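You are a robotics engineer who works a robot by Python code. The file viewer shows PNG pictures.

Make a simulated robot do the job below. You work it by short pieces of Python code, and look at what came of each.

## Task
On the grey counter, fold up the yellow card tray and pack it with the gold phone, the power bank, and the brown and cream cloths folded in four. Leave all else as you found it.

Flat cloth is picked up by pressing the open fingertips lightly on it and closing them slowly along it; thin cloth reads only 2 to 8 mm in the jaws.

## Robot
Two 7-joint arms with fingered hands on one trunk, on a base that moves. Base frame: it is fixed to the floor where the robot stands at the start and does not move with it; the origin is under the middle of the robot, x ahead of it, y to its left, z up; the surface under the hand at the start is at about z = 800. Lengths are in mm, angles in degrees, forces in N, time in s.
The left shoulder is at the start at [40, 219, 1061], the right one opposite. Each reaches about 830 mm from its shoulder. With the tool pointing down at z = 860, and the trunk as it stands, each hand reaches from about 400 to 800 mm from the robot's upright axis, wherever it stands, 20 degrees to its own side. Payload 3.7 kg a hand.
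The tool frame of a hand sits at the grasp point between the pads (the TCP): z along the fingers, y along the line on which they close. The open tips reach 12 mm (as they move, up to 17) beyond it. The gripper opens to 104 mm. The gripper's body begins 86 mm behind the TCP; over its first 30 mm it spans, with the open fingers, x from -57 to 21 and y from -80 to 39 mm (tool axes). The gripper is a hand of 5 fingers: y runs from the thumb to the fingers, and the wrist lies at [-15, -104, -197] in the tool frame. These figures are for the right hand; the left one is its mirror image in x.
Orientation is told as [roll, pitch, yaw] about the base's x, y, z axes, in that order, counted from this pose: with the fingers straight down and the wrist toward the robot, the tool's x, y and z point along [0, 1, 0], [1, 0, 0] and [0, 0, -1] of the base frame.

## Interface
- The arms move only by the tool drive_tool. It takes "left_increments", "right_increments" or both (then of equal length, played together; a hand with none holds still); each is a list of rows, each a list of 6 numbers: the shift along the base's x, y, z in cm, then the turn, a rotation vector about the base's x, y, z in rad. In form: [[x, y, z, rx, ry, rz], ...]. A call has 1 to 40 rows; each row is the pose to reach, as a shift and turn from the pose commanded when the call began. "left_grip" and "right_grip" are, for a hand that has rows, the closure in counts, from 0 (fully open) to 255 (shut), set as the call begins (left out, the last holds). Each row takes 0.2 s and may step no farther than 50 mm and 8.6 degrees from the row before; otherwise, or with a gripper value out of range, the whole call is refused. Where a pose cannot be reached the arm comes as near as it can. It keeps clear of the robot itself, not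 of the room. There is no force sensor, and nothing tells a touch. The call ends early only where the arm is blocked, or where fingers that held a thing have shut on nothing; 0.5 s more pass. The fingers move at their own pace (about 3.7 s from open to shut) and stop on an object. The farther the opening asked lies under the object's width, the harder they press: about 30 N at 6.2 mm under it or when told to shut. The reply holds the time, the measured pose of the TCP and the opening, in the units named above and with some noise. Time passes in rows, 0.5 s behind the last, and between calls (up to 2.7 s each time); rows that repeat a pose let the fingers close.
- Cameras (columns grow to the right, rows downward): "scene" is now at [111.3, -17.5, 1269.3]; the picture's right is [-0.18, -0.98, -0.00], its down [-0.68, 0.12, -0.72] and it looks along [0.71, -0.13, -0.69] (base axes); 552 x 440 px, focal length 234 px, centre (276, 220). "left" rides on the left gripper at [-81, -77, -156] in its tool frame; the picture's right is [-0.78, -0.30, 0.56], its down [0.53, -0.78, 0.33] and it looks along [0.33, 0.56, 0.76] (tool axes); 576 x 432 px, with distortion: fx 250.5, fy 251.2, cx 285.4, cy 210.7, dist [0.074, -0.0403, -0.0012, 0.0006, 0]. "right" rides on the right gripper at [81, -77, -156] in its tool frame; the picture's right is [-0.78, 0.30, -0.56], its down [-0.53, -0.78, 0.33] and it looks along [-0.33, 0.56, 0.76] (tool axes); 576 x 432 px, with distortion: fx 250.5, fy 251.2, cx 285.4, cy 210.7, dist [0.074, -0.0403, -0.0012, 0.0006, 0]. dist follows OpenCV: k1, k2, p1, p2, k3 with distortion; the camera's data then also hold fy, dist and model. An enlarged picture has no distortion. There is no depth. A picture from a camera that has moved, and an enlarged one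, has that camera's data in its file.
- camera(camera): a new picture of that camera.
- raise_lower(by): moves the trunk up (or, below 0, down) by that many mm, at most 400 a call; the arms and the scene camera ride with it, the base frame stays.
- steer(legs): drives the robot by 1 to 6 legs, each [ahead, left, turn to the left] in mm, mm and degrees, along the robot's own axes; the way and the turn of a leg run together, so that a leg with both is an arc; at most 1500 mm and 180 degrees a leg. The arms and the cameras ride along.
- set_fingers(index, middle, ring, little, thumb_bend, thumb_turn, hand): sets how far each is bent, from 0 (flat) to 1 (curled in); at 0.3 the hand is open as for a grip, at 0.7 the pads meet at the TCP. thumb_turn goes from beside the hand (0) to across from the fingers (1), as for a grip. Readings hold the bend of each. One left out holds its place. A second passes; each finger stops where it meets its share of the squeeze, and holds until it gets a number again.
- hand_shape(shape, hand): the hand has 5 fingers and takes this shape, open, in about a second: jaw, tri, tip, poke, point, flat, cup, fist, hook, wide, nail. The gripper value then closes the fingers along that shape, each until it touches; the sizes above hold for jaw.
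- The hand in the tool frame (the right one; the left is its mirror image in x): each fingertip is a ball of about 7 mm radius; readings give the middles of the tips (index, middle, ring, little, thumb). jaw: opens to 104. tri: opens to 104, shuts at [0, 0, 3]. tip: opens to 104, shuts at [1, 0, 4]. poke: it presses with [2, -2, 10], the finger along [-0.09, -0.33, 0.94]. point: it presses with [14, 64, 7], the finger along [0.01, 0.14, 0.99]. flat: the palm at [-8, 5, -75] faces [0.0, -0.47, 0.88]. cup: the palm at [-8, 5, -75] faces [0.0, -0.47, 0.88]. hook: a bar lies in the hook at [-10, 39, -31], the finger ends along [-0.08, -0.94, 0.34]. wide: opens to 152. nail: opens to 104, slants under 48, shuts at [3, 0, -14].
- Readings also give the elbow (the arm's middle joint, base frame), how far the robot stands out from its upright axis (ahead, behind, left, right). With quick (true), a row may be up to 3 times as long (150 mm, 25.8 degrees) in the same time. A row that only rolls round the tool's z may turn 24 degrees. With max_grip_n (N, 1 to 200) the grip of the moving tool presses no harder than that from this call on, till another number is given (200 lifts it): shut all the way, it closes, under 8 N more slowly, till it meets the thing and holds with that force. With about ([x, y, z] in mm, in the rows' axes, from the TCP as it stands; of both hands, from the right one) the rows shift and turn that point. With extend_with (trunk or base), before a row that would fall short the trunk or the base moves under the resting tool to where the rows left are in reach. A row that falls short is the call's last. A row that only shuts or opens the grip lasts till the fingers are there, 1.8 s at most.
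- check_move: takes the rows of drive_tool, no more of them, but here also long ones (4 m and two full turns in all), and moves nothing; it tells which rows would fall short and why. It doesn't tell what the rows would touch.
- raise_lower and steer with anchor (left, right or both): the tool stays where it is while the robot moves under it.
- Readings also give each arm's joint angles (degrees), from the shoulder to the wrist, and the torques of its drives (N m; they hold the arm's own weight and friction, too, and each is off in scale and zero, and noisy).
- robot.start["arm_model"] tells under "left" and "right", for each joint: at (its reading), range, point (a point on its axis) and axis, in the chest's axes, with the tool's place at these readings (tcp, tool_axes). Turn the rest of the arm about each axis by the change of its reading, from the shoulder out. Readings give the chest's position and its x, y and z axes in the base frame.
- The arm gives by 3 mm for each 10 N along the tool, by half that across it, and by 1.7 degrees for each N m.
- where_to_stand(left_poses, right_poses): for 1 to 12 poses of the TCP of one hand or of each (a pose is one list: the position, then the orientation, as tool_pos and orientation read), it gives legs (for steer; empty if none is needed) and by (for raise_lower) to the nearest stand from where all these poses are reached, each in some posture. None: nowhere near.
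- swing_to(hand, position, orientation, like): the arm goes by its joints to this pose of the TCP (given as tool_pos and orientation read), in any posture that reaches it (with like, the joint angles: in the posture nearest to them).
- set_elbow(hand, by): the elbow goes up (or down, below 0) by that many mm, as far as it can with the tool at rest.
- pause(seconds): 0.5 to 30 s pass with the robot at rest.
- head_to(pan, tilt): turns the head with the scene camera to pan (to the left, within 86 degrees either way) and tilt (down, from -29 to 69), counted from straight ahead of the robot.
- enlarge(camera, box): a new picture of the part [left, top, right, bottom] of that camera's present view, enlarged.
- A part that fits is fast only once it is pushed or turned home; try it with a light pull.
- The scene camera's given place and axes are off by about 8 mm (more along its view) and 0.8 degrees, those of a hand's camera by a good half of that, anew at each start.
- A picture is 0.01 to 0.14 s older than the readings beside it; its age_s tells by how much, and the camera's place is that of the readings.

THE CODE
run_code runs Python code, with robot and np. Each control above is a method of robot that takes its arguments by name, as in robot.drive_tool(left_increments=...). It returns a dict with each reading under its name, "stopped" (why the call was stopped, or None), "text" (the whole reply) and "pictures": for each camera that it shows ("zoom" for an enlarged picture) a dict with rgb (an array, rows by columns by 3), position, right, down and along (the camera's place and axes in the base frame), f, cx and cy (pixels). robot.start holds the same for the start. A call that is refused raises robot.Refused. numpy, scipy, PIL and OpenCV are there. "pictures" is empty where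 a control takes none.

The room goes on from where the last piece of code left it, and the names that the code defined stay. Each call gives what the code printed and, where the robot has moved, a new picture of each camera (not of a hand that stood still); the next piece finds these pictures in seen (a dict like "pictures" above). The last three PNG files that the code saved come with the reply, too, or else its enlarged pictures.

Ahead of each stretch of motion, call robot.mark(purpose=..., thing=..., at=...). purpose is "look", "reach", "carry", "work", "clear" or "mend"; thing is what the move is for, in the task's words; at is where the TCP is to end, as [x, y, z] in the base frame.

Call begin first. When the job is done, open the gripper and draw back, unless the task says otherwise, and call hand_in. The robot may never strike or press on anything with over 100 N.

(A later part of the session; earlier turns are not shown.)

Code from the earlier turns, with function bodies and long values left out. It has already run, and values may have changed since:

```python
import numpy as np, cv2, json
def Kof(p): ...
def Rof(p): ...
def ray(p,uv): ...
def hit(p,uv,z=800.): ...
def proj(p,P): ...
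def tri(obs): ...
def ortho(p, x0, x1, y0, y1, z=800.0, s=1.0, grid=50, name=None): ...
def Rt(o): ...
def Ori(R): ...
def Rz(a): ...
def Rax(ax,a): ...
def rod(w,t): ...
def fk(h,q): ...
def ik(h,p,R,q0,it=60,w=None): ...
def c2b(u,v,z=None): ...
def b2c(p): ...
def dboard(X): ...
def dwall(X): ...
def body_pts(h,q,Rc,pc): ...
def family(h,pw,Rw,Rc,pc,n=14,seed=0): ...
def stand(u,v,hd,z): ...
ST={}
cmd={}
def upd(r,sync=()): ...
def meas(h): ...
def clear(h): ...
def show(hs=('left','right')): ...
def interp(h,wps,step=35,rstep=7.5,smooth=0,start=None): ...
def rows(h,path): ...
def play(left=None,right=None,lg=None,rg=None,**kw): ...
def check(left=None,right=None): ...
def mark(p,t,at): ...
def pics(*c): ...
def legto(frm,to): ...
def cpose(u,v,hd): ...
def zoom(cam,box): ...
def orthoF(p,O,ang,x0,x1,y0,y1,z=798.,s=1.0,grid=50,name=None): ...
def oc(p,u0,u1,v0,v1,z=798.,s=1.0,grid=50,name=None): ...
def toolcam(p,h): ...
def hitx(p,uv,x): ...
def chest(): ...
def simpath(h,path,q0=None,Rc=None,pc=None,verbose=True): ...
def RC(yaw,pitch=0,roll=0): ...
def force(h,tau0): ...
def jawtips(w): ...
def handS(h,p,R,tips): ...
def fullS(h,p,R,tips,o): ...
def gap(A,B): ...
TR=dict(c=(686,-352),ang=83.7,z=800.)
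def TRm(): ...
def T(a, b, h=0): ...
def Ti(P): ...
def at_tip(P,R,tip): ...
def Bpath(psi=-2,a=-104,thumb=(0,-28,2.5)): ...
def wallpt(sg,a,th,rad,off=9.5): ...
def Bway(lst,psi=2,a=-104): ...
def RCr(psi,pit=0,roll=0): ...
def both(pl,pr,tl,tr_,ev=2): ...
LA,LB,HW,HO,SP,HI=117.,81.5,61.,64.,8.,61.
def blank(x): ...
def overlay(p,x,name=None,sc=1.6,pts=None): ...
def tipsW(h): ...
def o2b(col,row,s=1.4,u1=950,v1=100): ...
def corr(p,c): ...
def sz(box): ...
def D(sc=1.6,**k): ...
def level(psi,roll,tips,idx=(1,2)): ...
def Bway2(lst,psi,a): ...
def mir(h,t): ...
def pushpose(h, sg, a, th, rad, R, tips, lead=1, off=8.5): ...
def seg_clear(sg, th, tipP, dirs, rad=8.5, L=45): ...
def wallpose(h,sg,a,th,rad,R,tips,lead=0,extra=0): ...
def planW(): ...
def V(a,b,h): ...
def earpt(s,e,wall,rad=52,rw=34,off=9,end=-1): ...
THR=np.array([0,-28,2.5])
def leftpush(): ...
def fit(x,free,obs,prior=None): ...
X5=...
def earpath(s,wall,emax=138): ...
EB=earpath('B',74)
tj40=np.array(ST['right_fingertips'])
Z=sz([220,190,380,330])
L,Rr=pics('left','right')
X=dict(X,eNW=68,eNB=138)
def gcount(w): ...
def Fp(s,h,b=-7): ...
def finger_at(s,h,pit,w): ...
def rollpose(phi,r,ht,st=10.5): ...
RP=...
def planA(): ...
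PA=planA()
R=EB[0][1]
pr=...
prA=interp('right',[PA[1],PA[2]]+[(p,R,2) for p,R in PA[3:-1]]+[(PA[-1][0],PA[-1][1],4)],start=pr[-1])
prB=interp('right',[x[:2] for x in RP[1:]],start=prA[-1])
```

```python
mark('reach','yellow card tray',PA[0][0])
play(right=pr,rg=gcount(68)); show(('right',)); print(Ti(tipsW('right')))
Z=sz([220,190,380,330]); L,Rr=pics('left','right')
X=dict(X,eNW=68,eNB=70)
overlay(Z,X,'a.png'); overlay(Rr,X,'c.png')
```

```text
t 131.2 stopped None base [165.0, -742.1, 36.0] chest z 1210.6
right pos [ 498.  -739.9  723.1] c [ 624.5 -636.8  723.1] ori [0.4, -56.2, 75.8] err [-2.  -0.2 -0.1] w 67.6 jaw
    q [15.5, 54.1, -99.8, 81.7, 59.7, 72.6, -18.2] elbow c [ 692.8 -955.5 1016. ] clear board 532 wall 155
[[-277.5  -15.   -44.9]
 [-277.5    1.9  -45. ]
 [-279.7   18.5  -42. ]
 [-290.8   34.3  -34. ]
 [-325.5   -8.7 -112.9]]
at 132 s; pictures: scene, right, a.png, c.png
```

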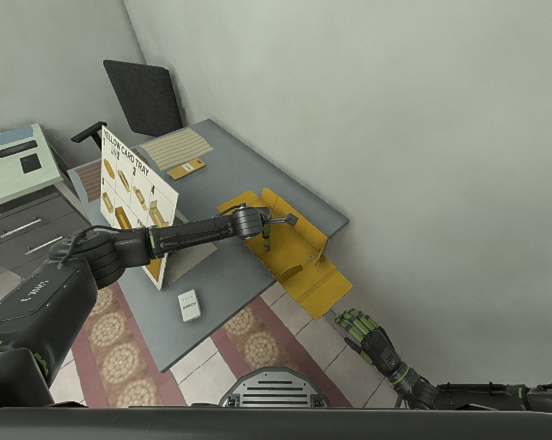

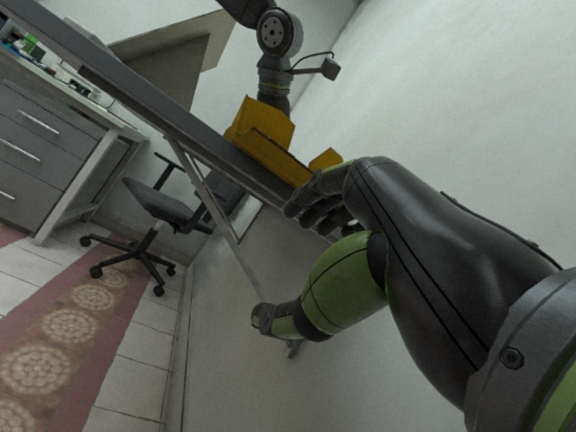

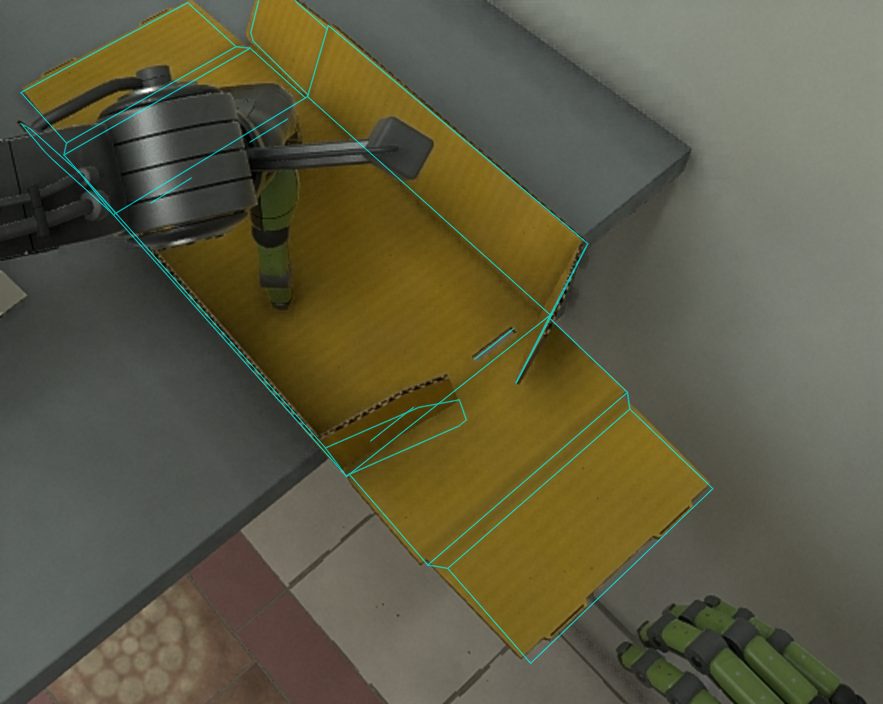

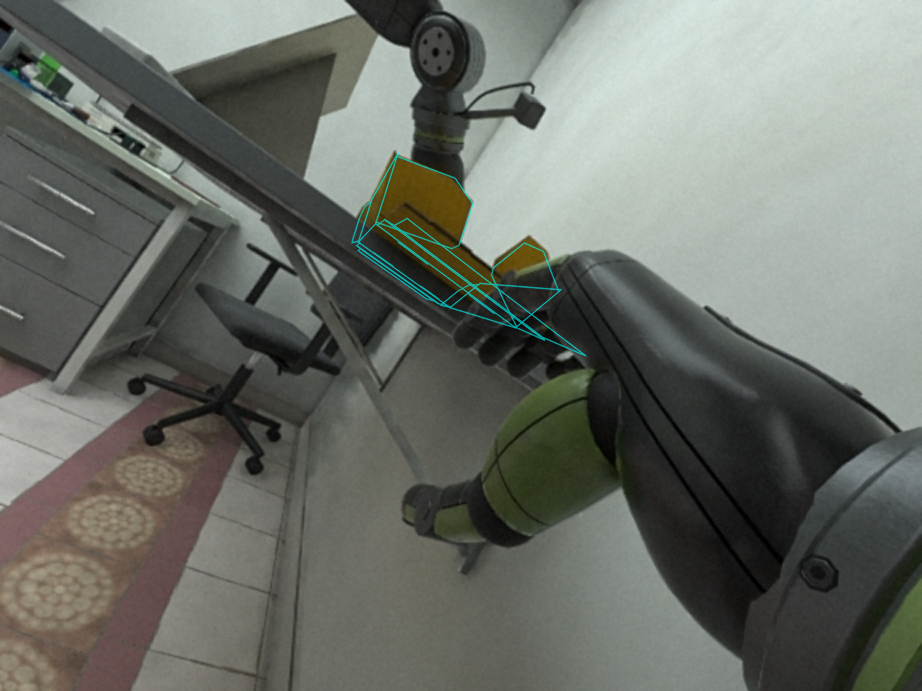

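```python
def swivel(h,q,p,R,dz):
    Rc,pc=chest(); q=np.array(q,float); z0=fk(h,q)[2][3][2]
    for k in range(400):
        pp,RR,P,A=fk(h,q)
        if abs(P[3][2]-z0)>=abs(dz): break
        J=np.r_[np.cross(A,pp-P).T/300,A.T]; n=np.linalg.svd(J)[2][-1]
        dzq=sum(np.cross(A[i],P[3]-P[i])[2]*n[i] for i in range(3))
        if abs(dzq)<3: break
        q,_=ik(h,Rc.T@(p-pc),Rc.T@R,q+np.sign(dzq*dz)*n*1.5)
    return q
full=prA+prB
for dz in (0,-50,-80,-110):
    q=swivel('right',ST['right_joint angles'],*cmd['right'],dz) if dz else ST['right_joint angles']
    print(dz,np.array(q)); o=simpath('right',full,q)
    for k in range(0,len(o),4): print('    ',o[k][0],b2c(o[k][1][7]))
```

```text
0 [ 15.5  54.1 -99.8  81.7  59.7  72.6 -18.2]
right end q [ 121.2   -1.7 -145.   115.6  162.    17.1  -20.8] elbow c [ 655.8 -608.1 1361.9] min board 148 wall 56 err 232.9
     [ 16.7  51.1 -99.   78.8  60.3  71.8 -17.3] [ 689.3 -943.4 1005.1]
     [ 23.3  45.  -95.6  80.5  64.5  61.3 -19.5] [ 695.1 -902.   991.9]
     [ 26.1  51.8 -92.9  96.   69.5  53.5 -26.6] [ 714.3 -920.7 1020.9]
     [ 28.9  52.9 -89.9 102.8  74.5  48.2 -31.2] [ 722.5 -917.7 1030. ]
     [ 32.4  52.2 -84.7 109.4  90.   36.4 -43.8] [ 730.4 -905.9 1035.2]
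     [ 49.3  52.1 -93.4 117.  148.5  30.6 -87.5] [ 760.9 -873.4 1073.6]
     [ 107.3   18.7 -145.   117.   162.    35.7  -48.6] [ 747.8 -673.5 1286.7]
     [ 121.2   -1.7 -145.   115.6  162.    17.1  -20.8] [ 655.8 -608.1 1361.9]
-50 [-29.3  32.3 -16.2  81.4  -9.   53.5  24.2]
right end q [ 51.1  35.9 -73.2 107.8  46.3 -68.9  28.8] elbow c [ 748.7 -787.8 1047.9] min board 255 wall 98 err 0.0
     [-25.7  30.2 -17.8  78.8  -9.8  53.6  24.1] [  520.1 -1005.5   953.2]
     [-15.5  25.2 -22.7  80.6 -12.5  42.6  26.3] [ 530.8 -955.7  926.5]
     [-17.7  29.4 -22.2  96.  -12.1  30.7  29.8] [ 540.7 -976.   938.8]
     [-14.8  30.3 -23.7 102.9 -12.2  23.1  32.2] [ 553.4 -968.2  937.7]
     [ -6.1  33.5 -30.4 109.5 -12.3   7.   37.1] [ 592.1 -947.3  940.9]
     [ 17.4  45.8 -53.7 117.    1.3 -24.   42.1] [ 691.3 -914.4  992.9]
     [ 42.3  42.4 -69.6 114.8  31.2 -52.2  33.4] [ 741.8 -838.  1033.7]
     [ 51.1  35.9 -73.2 107.8  46.3 -68.9  28.8] [ 748.7 -787.8 1047.9]
-80 [-30.7  13.2   8.5  81.4 -43.5  62.8  46. ]
right end q [  82.    34.7 -112.1  107.8   53.5  -47.9   49.2] elbow c [ 782.9 -744.5 1166.8] min board 255 wall 61 err 0.1
     [-27.6  11.9   7.2  78.8 -44.   62.7  45. ] [ 441.7 -962.2  927.1]
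     [-19.    7.9   0.8  80.6 -49.   52.5  48.5] [ 453.7 -914.7  907.5]
     [-21.9  11.2  -2.2  96.  -52.6  41.8  58.7] [ 455.8 -936.8  914.8]
     [-19.7  13.1  -6.1 102.9 -55.9  34.2  65.6] [ 470.9 -934.2  913. ]
     [-11.1  24.  -19.7 109.5 -66.3  14.7  84.7] [ 542.1 -936.5  920.6]
     [ 40.5  51.9 -82.6 117.  -25.4 -27.9  82. ] [ 746.9 -887.1 1052.7]
     [  71.2   43.4 -105.   114.8   24.9  -41.2   61. ] [ 784.3 -798.9 1128.5]
     [  82.    34.7 -112.1  107.8   53.5  -47.9   49.2] [ 782.9 -744.5 1166.8]
-110 [-13.3 -16.2  53.7  81.5 -88.8  96.7  60.9]
right end q [  16.4    4.5  -21.5  107.9 -162.    95.8  167.8] elbow c [ 565.8 -758.7  912.9] min board 255 wall 201 err 0.3
     [-11.4 -16.7  52.7  78.8 -89.6  95.4  59. ] [ 390.5 -807.5  906.4]
     [ -7.4 -21.   43.2  80.6 -92.5  84.3  60.3] [ 389.3 -772.4  910.8]
     [-13.3 -21.   32.5  96.1 -90.7  76.1  71.7] [ 367.6 -791.2  915.4]
     [-13.8 -21.   26.  102.9 -92.4  70.3  78.3] [ 365.6 -790.7  916.2]
     [ -11.8  -20.5   17.9  109.5 -104.3   62.8   90.8] [ 373.3 -782.7  914.4]
     [  -7.2  -20.6   11.2  117.1 -138.5   67.9  116.1] [ 388.4 -762.9  912.9]
     [   4.4   -5.3   -8.   114.8 -162.    81.9  150.6] [ 486.2 -770.4  898.2]
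     [  16.4    4.5  -21.5  107.9 -162.    95.8  167.8] [ 565.8 -758.7  912.9]
at 132 s; pictures: none, as the robot has not moved
```

```python
mark('work','yellow card tray',PA[5][0])
upd(robot.set_elbow(hand='right',by=-45)); show(('right',))
o=simpath('right',full)
pr=interp('right',[PA[1],PA[2]]+[(p,R,2) for p,R in PA[3:6]])
play(right=pr); show(); print(Ti(tipsW('right')))
Z=sz([220,190,380,330]); L,Rr=pics('left','right')
X=dict(X,eNW=80,eNB=80,N=72)
overlay(Z,X,'a.png'); overlay(Rr,X,'c.png')
```

```text
t 134.0 stopped None base [165.0, -742.1, 36.0] chest z 1211.0
right pos [ 498.4 -739.9  723.6] c [ 624.9 -636.7  723.6] ori [0.1, -56.4, 75.8] err [-1.6 -0.2  0.4] w 67.6 jaw
    q [-27.3, 37.3, -24.3, 81.5, 2.0, 53.7, 16.3] elbow c [  545.  -1024.7   975. ] clear board 532 wall 225
right end q [ 42.5  32.9 -62.1 107.6  42.8 -74.6  22.5] elbow c [ 726.  -793.1 1015.1] min board 255 wall 121 err 0.0
t 136.7 stopped None base [165.0, -742.1, 36.0] chest z 1211.0
left pos [ 587.2 -403.   813.5] c [ 650.8 -289.2  813.5] ori [-7.8, -2.2, 36.6] err [ 0.5 -1.1  7.5] w 92.0 jaw
    q [59.4, 22.5, -86.4, 87.1, 24.6, -62.0, 81.8] elbow c [ 267.3 -262.6 1060. ] clear board 32 wall 240
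right pos [ 531.4 -610.1  809.2] c [ 633.7 -503.   809.2] ori [0.2, -57.9, 75.6] err [-1.3 -0.5 -0.1] w 67.8 jaw
    q [-16.2, 34.2, -27.4, 99.2, 0.8, 27.9, 19.9] elbow c [ 564.4 -982.6  949.9] clear board 406 wall 217
[[-144.4  -14.1   42. ]
 [-144.5    2.8   41.9]
 [-146.9   19.4   44.8]
 [-158.3   35.    52.6]
 [-190.4   -8.   -27.4]]
at 137 s; pictures: scene, right, a.png, c.png
```

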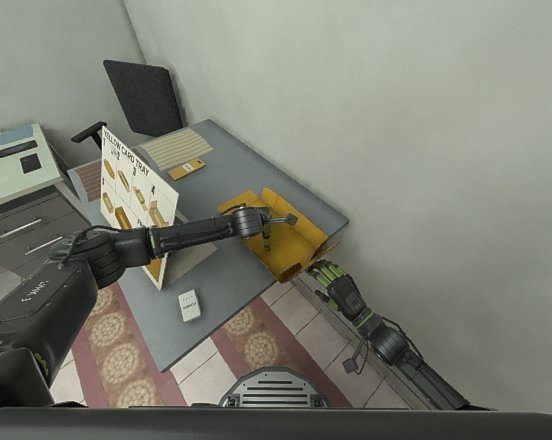

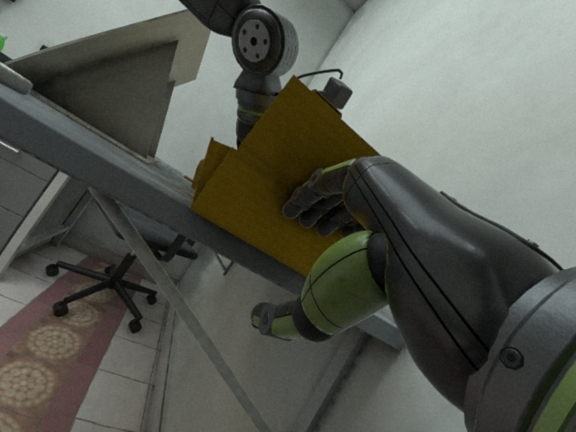

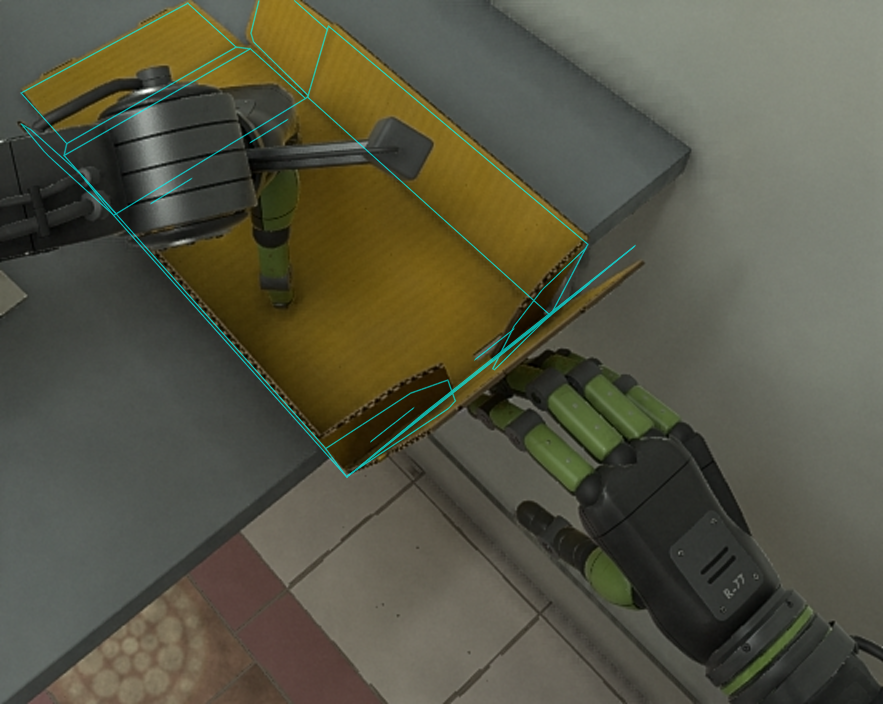

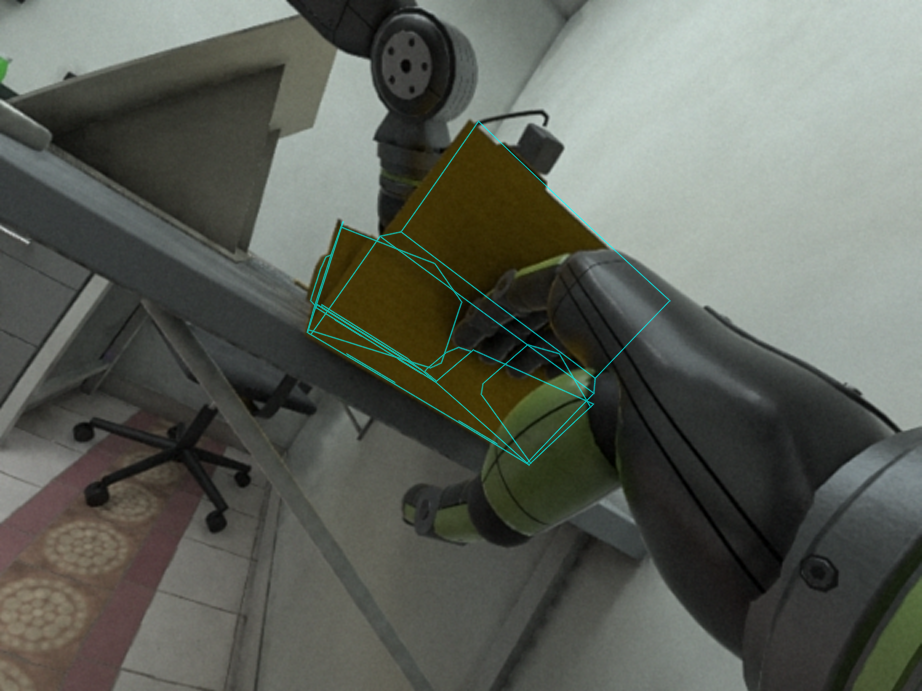

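```python
mark('work','yellow card tray',RP[1][0])
pr=interp('right',[(PA[6][0],PA[6][1],2),(RP[0][0],RP[0][1],5),(RP[1][0],RP[1][1],4)])
play(right=pr); show(); print(Ti(tipsW('right')))
Z=sz([220,190,380,330]); L,Rr=pics('left','right')
X=dict(X,eNW=90,eNB=90,N=90,N1=38,N2=38)
overlay(Z,X,'a.png'); overlay(Rr,X,'c.png')
```

```text
t 139.9 stopped None base [165.0, -742.1, 36.0] chest z 1211.1
left pos [ 587.7 -402.4  813.5] c [ 651.2 -288.6  813.5] ori [-7.8, -2.2, 36.7] err [ 1.  -0.5  7.5] w 93.0 jaw
    q [59.4, 22.4, -86.3, 87.1, 24.5, -61.9, 81.8] elbow c [ 267.3 -262.6 1060. ] clear board 31 wall 239
right pos [ 547.5 -542.9  868.8] c [ 637.3 -434.   868.8] ori [0.3, -44.5, 75.7] err [-2.1 -0.5  1.4] w 69.5 jaw
    q [0.6, 38.7, -37.4, 114.8, 4.5, -8.9, 26.2] elbow c [ 629.7 -940.   957. ] clear board 325 wall 213
[[ -68.4  -14.9   94.8]
 [ -65.7    3.1   96.9]
 [ -70.1   18.6   98.1]
 [ -79.4   34.3  108.2]
 [-129.2   -8.7   37.9]]
at 140 s; pictures: scene, right, a.png, c.png
```

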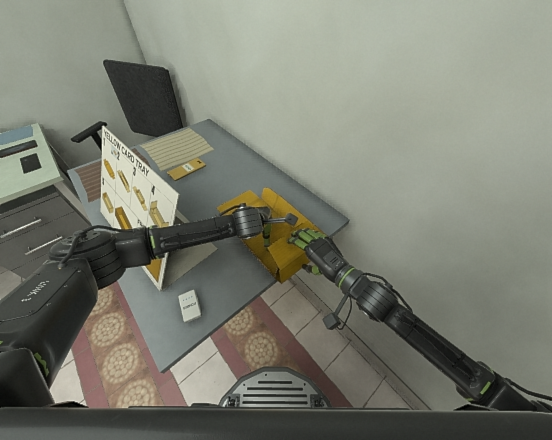

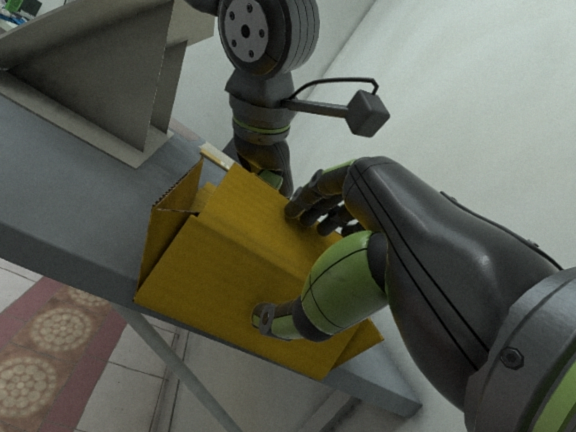

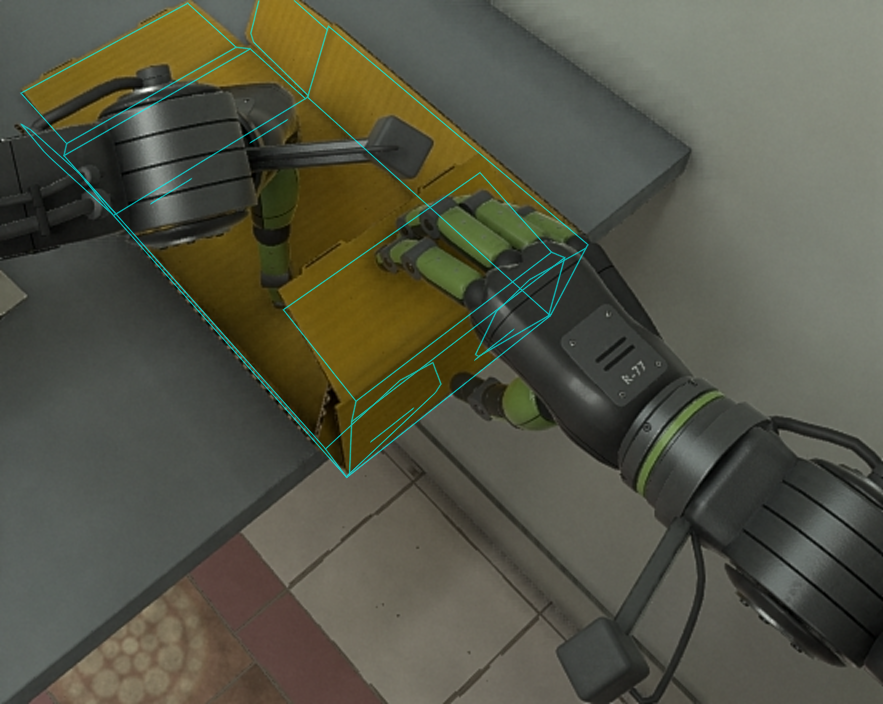

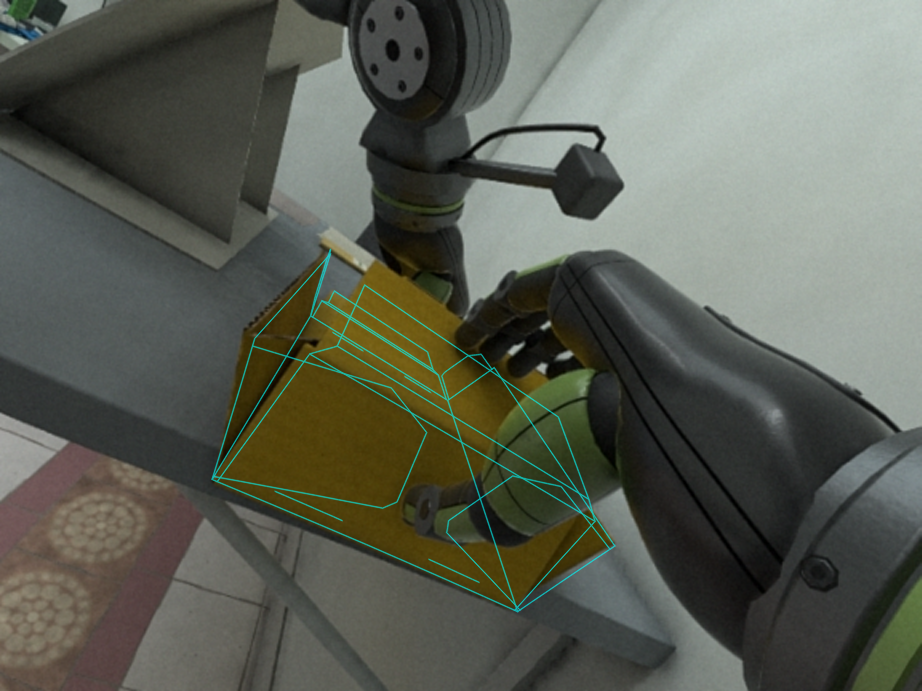

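```python
mark('work','yellow card tray',RP[3][0])
play(right=interp('right',[(RP[2][0],RP[2][1],4)]),rg=gcount(RP[2][2]-2)); show(('right',)); print(Ti(tipsW('right')))
Z=sz([240,205,350,300]); L,Rr=pics('left','right')
X=dict(X,eNW=90,eNB=90,N=90,N1=50,N2=50)
overlay(Z,X,'a.png'); a=zoom('right',[110,130,390,400]); overlay(a,X,'c.png')
```

```text
t 141.9 stopped None base [165.0, -742.2, 36.0] chest z 1210.5
right pos [ 549.7 -538.4  864.3] c [ 638.6 -429.2  864.3] ori [-0.2, -28.7, 76.2] err [-0.9  0.   7. ] w 57.8 jaw
    q [16.9, 43.3, -49.6, 119.0, 13.8, -31.6, 29.2] elbow c [ 686.5 -905.1  984. ] clear board 306 wall 161
[[ -62.6  -13.4   78.1]
 [ -59.5    2.5   80.2]
 [ -65.1   20.1   81.4]
 [ -68.3   33.9   93.4]
 [-127.4   -7.7   44.1]]
at 143 s; pictures: scene, right, a.png, c.png
```

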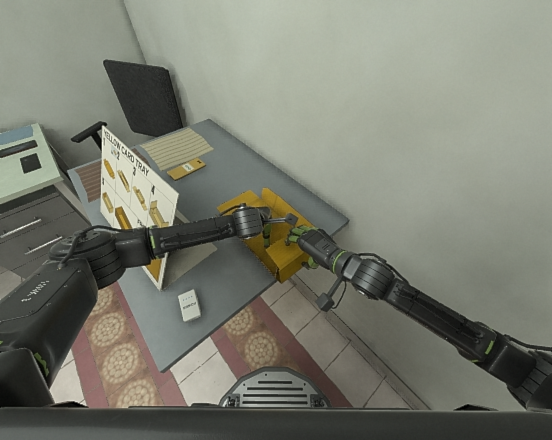

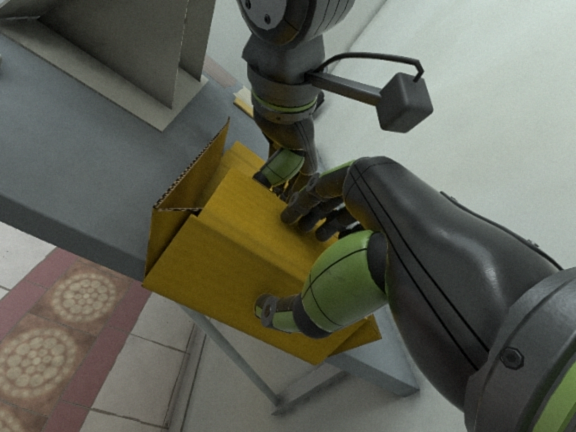

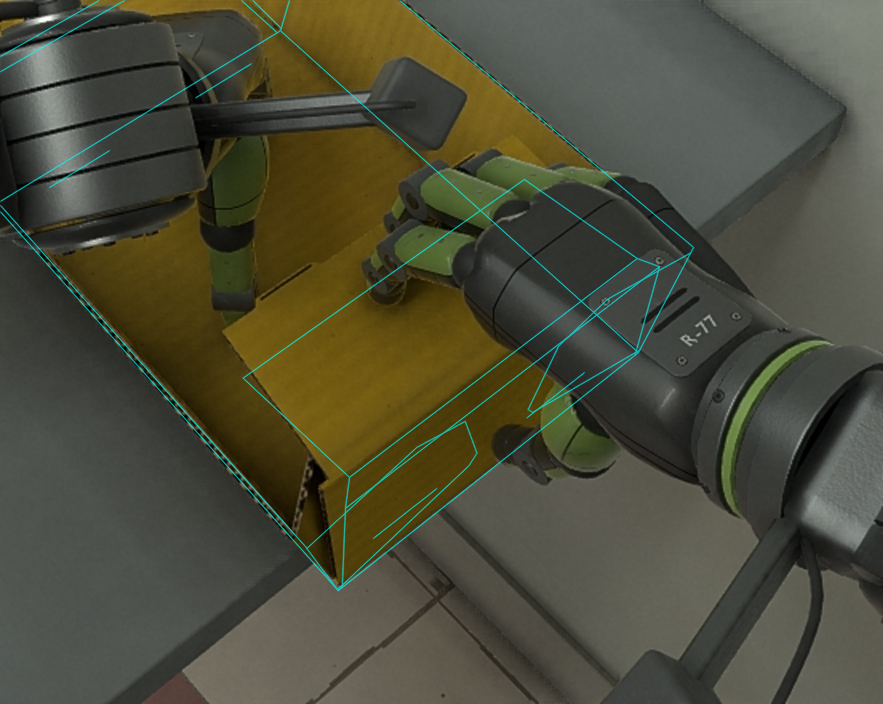

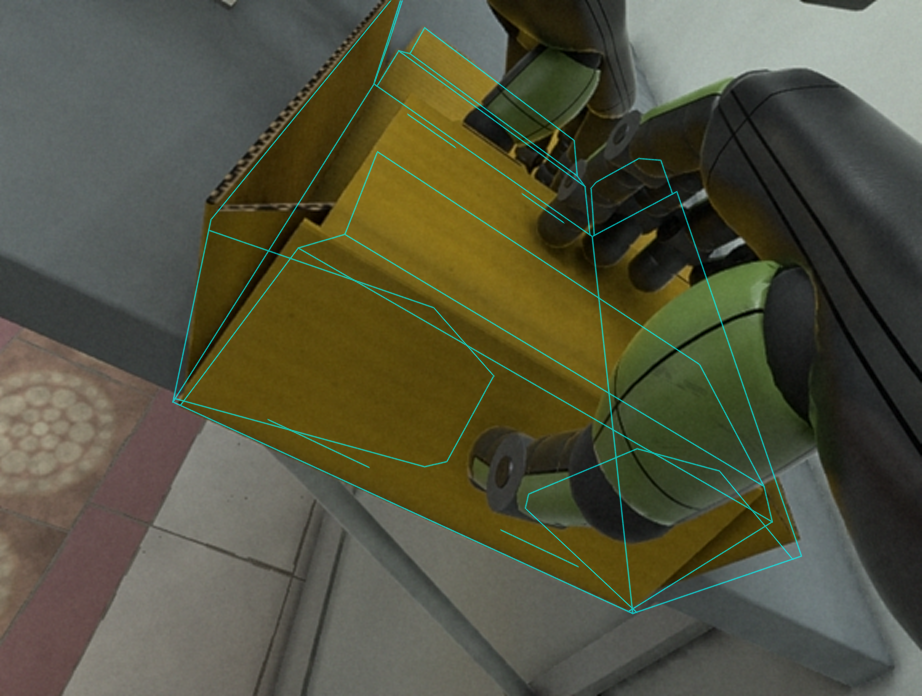

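```python
mark('mend','yellow card tray',RP[0][0]+V(-100,0,-25))
pr=interp('right',[(RP[1][0],RP[1][1],3),(RP[0][0],RP[0][1],3),(RP[0][0]+V(-45,0,-5),RP[0][1],3),(RP[0][0]+V(-100,0,-25),RP[0][1],3)],smooth=1)
play(right=pr,rg=gcount(68)); show()
Z=sz([220,190,380,330]); L,Rr=pics('left','right')
X=dict(X,eNW=70,eNB=76,N=45,N1=22,N2=22,B=72)
overlay(Z,X,'a.png'); overlay(Rr,X,'c.png')
print('wall foot',b2c(hit(Z,[(690/1.6,150/1.6),(490/1.6,5/1.6)],797)), b2c(hit(L,[(115,76),(400,25),(560,9)],797)))
```

```text
t 146.0 stopped None base [165.0, -742.1, 36.0] chest z 1210.5
left pos [ 587.6 -403.   813.5] c [ 651.2 -289.2  813.5] ori [-7.9, -2.3, 36.8] err [ 0.9 -1.1  7.5] w 92.8 jaw
    q [59.5, 22.4, -86.3, 87.2, 24.5, -62.2, 82.0] elbow c [ 267.2 -262.6 1059.1] clear board 32 wall 239
right pos [ 521.7 -647.7  850.5] c [ 631.  -541.8  850.5] ori [0.3, -59.8, 75.6] err [-1.6 -0.4  0. ] w 68.4 jaw
    q [-26.3, 38.1, -19.2, 109.3, -0.8, 28.5, 23.2] elbow c [  552.9 -1023.3   975. ] clear board 428 wall 220
wall foot [[ 898.6 -436.9  797. ]
 [ 907.2 -247.9  797. ]] [[ 919.9  473.3  797. ]
 [ 914.5 -284.   797. ]
 [ 904.4 -406.9  797. ]]
at 146 s; pictures: scene, right, a.png, c.png
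```

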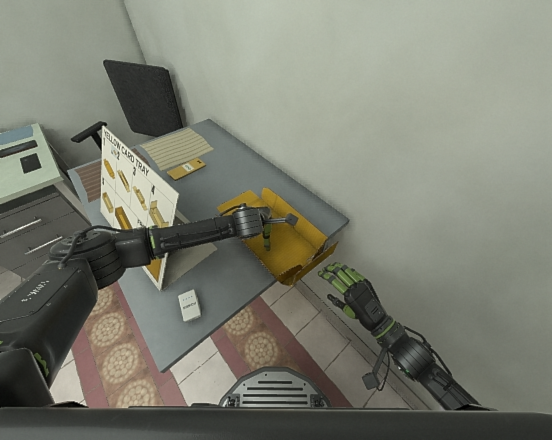

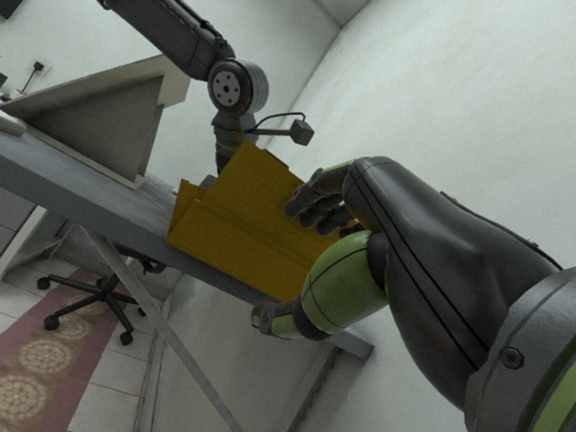

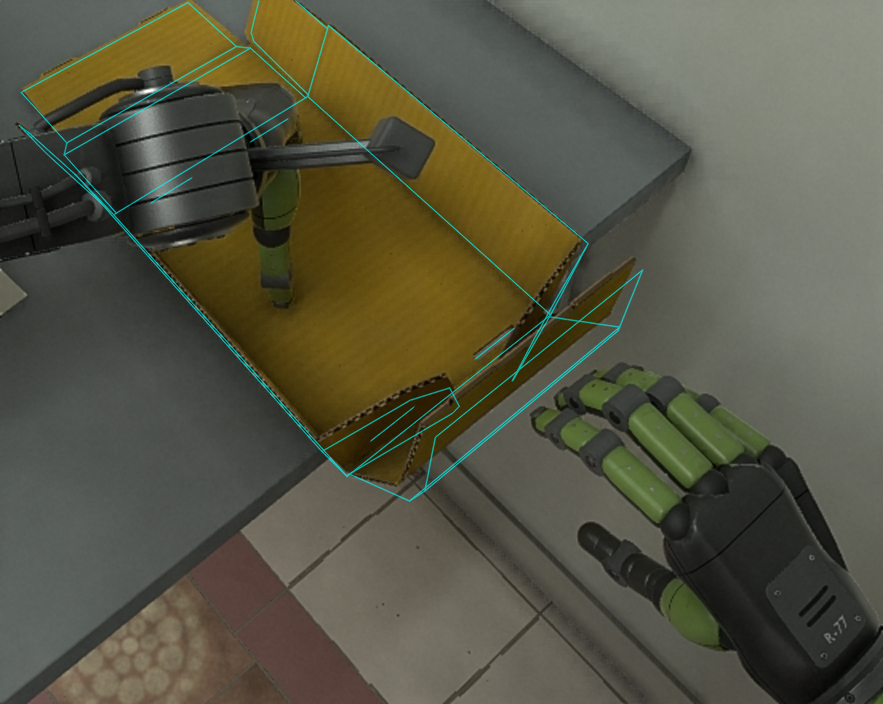

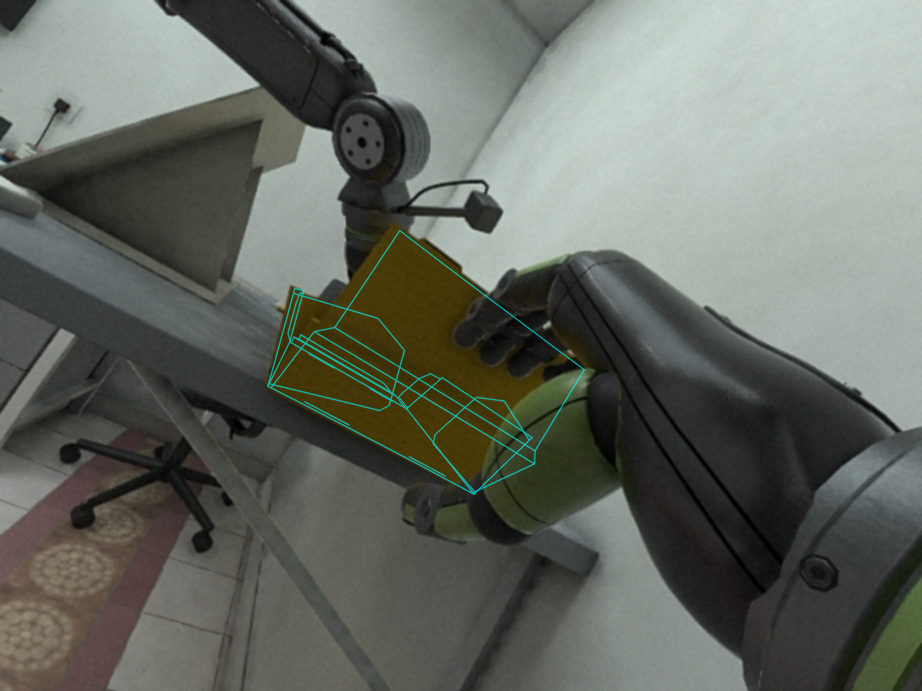

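```python
TRc=dict(TR); TRd=dict(c=(818,-333),ang=88.,z=800.)
G0=(T(0,-94,38),RC(TR['ang']-90,-10))
p0,Rq=cmd['left']
pl=interp('left',[(p0+[0,0,40],Rq,2),(T(25,-55,92),RC(15,-8),3),(G0[0]+[0,0,48],G0[1],3),(G0[0],G0[1],3)],smooth=1)
TR.update(TRd); G1=(T(0,-90,38),RC(-2,-10))
def Fp(s,h,b=-18): return T(-LA-s,b,h)
DPS=-4
def rollpose(phi,r,ht,st=11.5):
    f=np.radians(phi); P=np.array([-8*np.sin(f/2),64+8*np.cos(f/2)])
    F=P+r*np.array([-np.sin(f),np.cos(f)])+10*np.array([np.cos(f),np.sin(f)])
    d=F-[st,ht]; w=np.linalg.norm(d)-15; pit=-np.degrees(np.arctan2(d[1],-d[0]))-1
    R=RC(TR['ang']+DPS,pit); return at_tip(Fp(st,ht),R,jawtips(w)[4]),R,w,pit
def planroll(): return [rollpose(*a) for a in[(50,48,37),(75,48,37),(100,48,38),(122,47,38),(142,44,38),(158,40,37),(170,37,36),(180,35,35)]]
RP=planroll(); Rw=(RP[0][0]+V(-100,0,-25),RP[0][1])
TR.update(TRc)
pl2=interp('left',[G1],step=20,start=pl[-1]); pr2=interp('right',[Rw],step=20)
prB=interp('right',[x[:2] for x in RP],start=pr2[-1])
both(pl+pl2,[cmd['right']]*len(pl)+pr2+prB,jawtips(30),jawtips(55)); check(pl+pl2,pr2+prB)
```

```text
left end q [  73.    14.8 -101.4   71.3   58.7  -25.2   26.4] elbow c [ 320.4 -264.8 1116.9] min board 8 wall 167 err 0.0
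right end q [ 107.7   23.2 -145.    86.4  -51.9    9.9  170. ] elbow c [ 759.3 -695.8 1286.2] min board 255 wall 50 err 203.0
min hand gap (58, 12, 11) at row 32 of 38
left every row is in reach
left fingertips at the last pose, as now bent (base frame): [[709.0, -475.0, 845.0], [715.0, -459.0, 845.0], [718.0, -443.0, 849.0], [716.0, -427.0, 867.0], [601.0, -447.0, 827.0]]
right every row is in reach
right fingertips at the last pose, as now bent (base frame): [[707.0, -543.0, 824.0], [723.0, -548.0, 824.0], [740.0, -551.0, 827.0], [754.0, -555.0, 840.0], [690.0, -623.0, 840.0]]
at 149 s; pictures: scene
```

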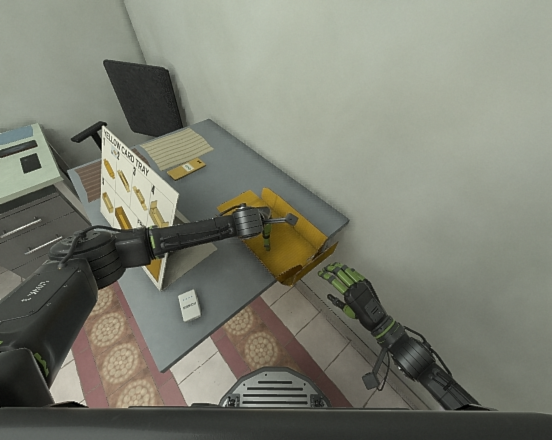

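```python
for dz in (-40,-70,-100):
    q=swivel('left',ST['left_joint angles'],*cmd['left'],dz); print(dz,q); simpath('left',pl,q); simpath('left',pl+pl2,q)
o=simpath('right',pr2); qw=o[-1][0]
for dz in (25,0,-15,-30):
    q=swivel('right',qw,*pr2[-1],dz) if dz else qw
    print(dz,q); o=simpath('right',prB,q)
    print('    ',[x[0][[2,4,5,6]].round(0).tolist() for x in o[::2]])
```

```text
-40 [ 49.5  20.2 -72.4  85.2  20.  -64.5  71. ]
left end q [ 53.8  44.8 -82.4 107.4  43.3 -35.4  23. ] elbow c [ 143.  -237.7 1072.4] min board 22 wall 237 err 0.0
left end q [ 62.5  15.3 -83.7  71.3  54.7 -34.4  14.3] elbow c [ 305.3 -277.5 1070.1] min board 12 wall 167 err 0.0
-70 [ 41.7  17.  -60.5  85.2  15.  -67.1  62. ]
left end q [ 43.   42.8 -68.3 107.4  45.4 -41.5  13.1] elbow c [ 133.8 -258.6 1036.9] min board 22 wall 237 err 0.0
left end q [ 54.8  13.5 -70.3  71.3  50.3 -41.    6. ] elbow c [ 299.3 -296.2 1036.7] min board 19 wall 167 err 0.0
-100 [ 34.2  11.8 -48.2  85.2   8.9 -69.1  51.8]
left end q [ 31.9  38.  -53.2 107.4  45.8 -49.    2.8] elbow c [ 130.1 -290.1  997.2] min board 22 wall 237 err 0.0
left end q [ 47.5  10.  -57.   71.3  44.9 -47.4  -2.4] elbow c [ 298.4 -322.4 1006.5] min board 22 wall 167 err 0.0
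right end q [ -6.1  47.3 -21.4  87.4   2.6  37.6  38. ] elbow c [ 641.4 -985.1  990.2] min board 437 wall 60 err 0.0
25 [ -0.5  54.  -34.1  87.4  20.6  39.2  25.2]
right end q [ 100.4   30.6 -141.8   84.1  103.1  -19.6    8.9] elbow c [ 779.1 -727.3 1246.5] min board 337 wall 45 err 0.1
     [[-36.0, 19.0, 35.0, 26.0], [-40.0, 17.0, 27.0, 28.0], [-47.0, 16.0, 14.0, 33.0], [-60.0, 17.0, 2.0, 40.0], [-84.0, 24.0, -6.0, 46.0], [-115.0, 43.0, -12.0, 44.0], [-141.0, 70.0, -9.0, 37.0], [-143.0, 101.0, -17.0, 11.0]]
0 [ -6.1  47.3 -21.4  87.4   2.6  37.6  38. ]
right end q [ 107.7   23.2 -145.    86.4  -51.9    9.9  170. ] elbow c [ 759.3 -695.8 1286.2] min board 255 wall 50 err 203.0
     [[-24.0, 1.0, 33.0, 39.0], [-31.0, -1.0, 26.0, 41.0], [-40.0, -3.0, 13.0, 49.0], [-59.0, -2.0, 2.0, 58.0], [-89.0, 6.0, -6.0, 65.0], [-124.0, 26.0, -9.0, 66.0], [-145.0, 58.0, -5.0, 54.0], [-145.0, 0.0, 5.0, 126.0]]
-15 [ -8.1  42.8 -14.6  87.4  -8.9  37.8  46.3]
right end q [ 107.7   23.2 -145.    86.4  -51.9    9.8  170. ] elbow c [ 759.3 -695.8 1286.3] min board 257 wall 50 err 195.4
     [[-18.0, -10.0, 34.0, 48.0], [-25.0, -13.0, 27.0, 50.0], [-36.0, -15.0, 14.0, 59.0], [-58.0, -14.0, 2.0, 70.0], [-92.0, -5.0, -6.0, 78.0], [-128.0, 14.0, -8.0, 80.0], [-145.0, 43.0, -3.0, 70.0], [-145.0, -6.0, 5.0, 132.0]]
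-30 [ -9.4  38.   -8.2  87.4 -20.5  39.2  54.6]
right end q [ 107.7   23.2 -145.    86.4  -51.9    9.8  170. ] elbow c [ 759.3 -695.8 1286.3] min board 262 wall 50 err 181.2
     [[-12.0, -22.0, 35.0, 56.0], [-19.0, -25.0, 28.0, 59.0], [-32.0, -28.0, 15.0, 70.0], [-57.0, -28.0, 3.0, 84.0], [-95.0, -18.0, -6.0, 92.0], [-131.0, 2.0, -8.0, 94.0], [-145.0, 28.0, -3.0, 86.0], [-145.0, -18.0, 5.0, 143.0]]
at 149 s; pictures: none, as the robot has not moved
```

```python
mark('mend','yellow card tray',G0[0])
play(left=pl[:2],lg=gcount(44))
upd(robot.set_elbow(hand='left',by=-70)); show(('left',))
pl=interp('left',[(T(20,-55,92),RC(18,-8),3),(G0[0]+[0,0,48],G0[1],3),(G0[0],G0[1],3)],smooth=1)
simpath('left',pl)
play(left=pl); show(('left',)); print(Ti(tipsW('left')))
```

```text
t 151.1 stopped None base [165.0, -742.1, 36.0] chest z 1210.9
left pos [ 583.2 -403.3  843.6] c [ 646.9 -290.3  843.6] ori [-7.8, -1.5, 36.8] err [-0.8 -1.   0.3] w 43.3 jaw
    q [45.4, 19.4, -61.8, 91.7, 18.3, -73.0, 63.8] elbow c [ 252.6 -298.  1003.8] clear board 48 wall 242
left end q [ 45.6  43.6 -71.9 107.7  44.7 -39.9  15.8] elbow c [ 135.9 -251.6 1046. ] min board 22 wall 258 err 0.0
t 153.7 stopped None base [165.0, -742.1, 36.0] chest z 1211.3
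left pos [ 487.4 -425.1  837.8] c [ 556.7 -329.2  837.8] ori [0.0, -9.8, -14.0] err [-2.1 -0.7 -0.2] w 43.4 jaw
    q [45.2, 43.9, -71.6, 108.5, 44.1, -40.4, 16.4] elbow c [ 134.1 -251.9 1045.9] clear board 24 wall 339
[[  -6.3  -66.7   38.7]
 [   9.5  -66.6   38.7]
 [  26.   -66.7   43.5]
 [  42.6  -66.1   54.6]
 [  -0.5 -124.4   28.9]]
at 154 s; pictures: scene, left
```

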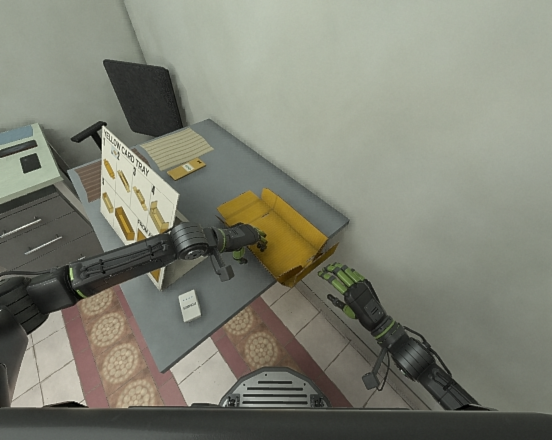

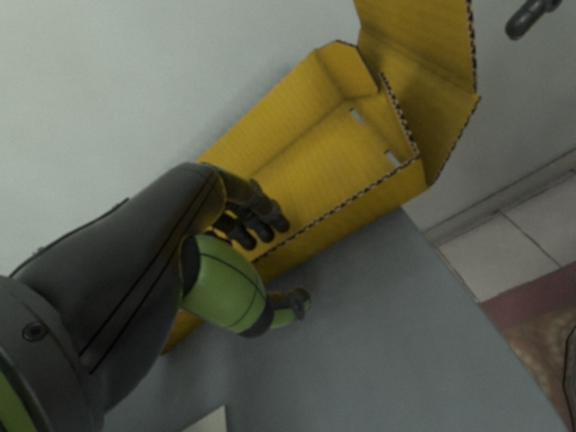

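```python
TR.update(TRd); G1=(T(0,-91,38),RC(-2,-4))
mark('mend','yellow card tray',G1[0])
play(left=[cmd['left']],lg=255,max_grip_n=18); print(ST['left_width'])
pl2=interp('left',[(G1[0]+V(0,-30,0),G1[1]),(G1[0],G1[1],3)],step=22); pr2=interp('right',[(Rw[0],Rw[1],len(pl2))])
play(pl2,pr2); show()
Z=sz([250,170,400,300]); L,Rr=pics('left','right')
X=dict(X,u=815,v=-333,ang=88,B=85,W=85,N=52,N1=21,N2=21,eNB=78,eNW=75)
overlay(Z,X,'a.png'); overlay(Rr,X,'c.png'); overlay(L,X,'b.png')
```

```text
0.0
t 159.9 stopped None base [165.0, -742.1, 36.0] chest z 1211.3
left pos [ 653.9 -456.8  839.3] c [ 726.2 -330.   839.3] ori [0.1, -3.8, -12.3] err [-0.9 -0.   1.3] w 0.0 jaw
    q [58.6, 11.8, -72.9, 69.4, 53.1, -47.0, 7.3] elbow c [ 315.7 -292.7 1053.1] clear board 27 wall 161
right pos [ 681.8 -676.2  850.3] c [ 793.6 -540.6  850.3] ori [-0.4, -59.3, 73.9] err [-0.5  0.2 -0.2] w 68.4 jaw
    q [-6.7, 47.4, -21.0, 88.1, 2.8, 37.6, 37.4] elbow c [ 641.3 -985.5  990.9] clear board 515 wall 62
at 160 s; pictures: scene, right, left, a.png, c.png, b.png
```

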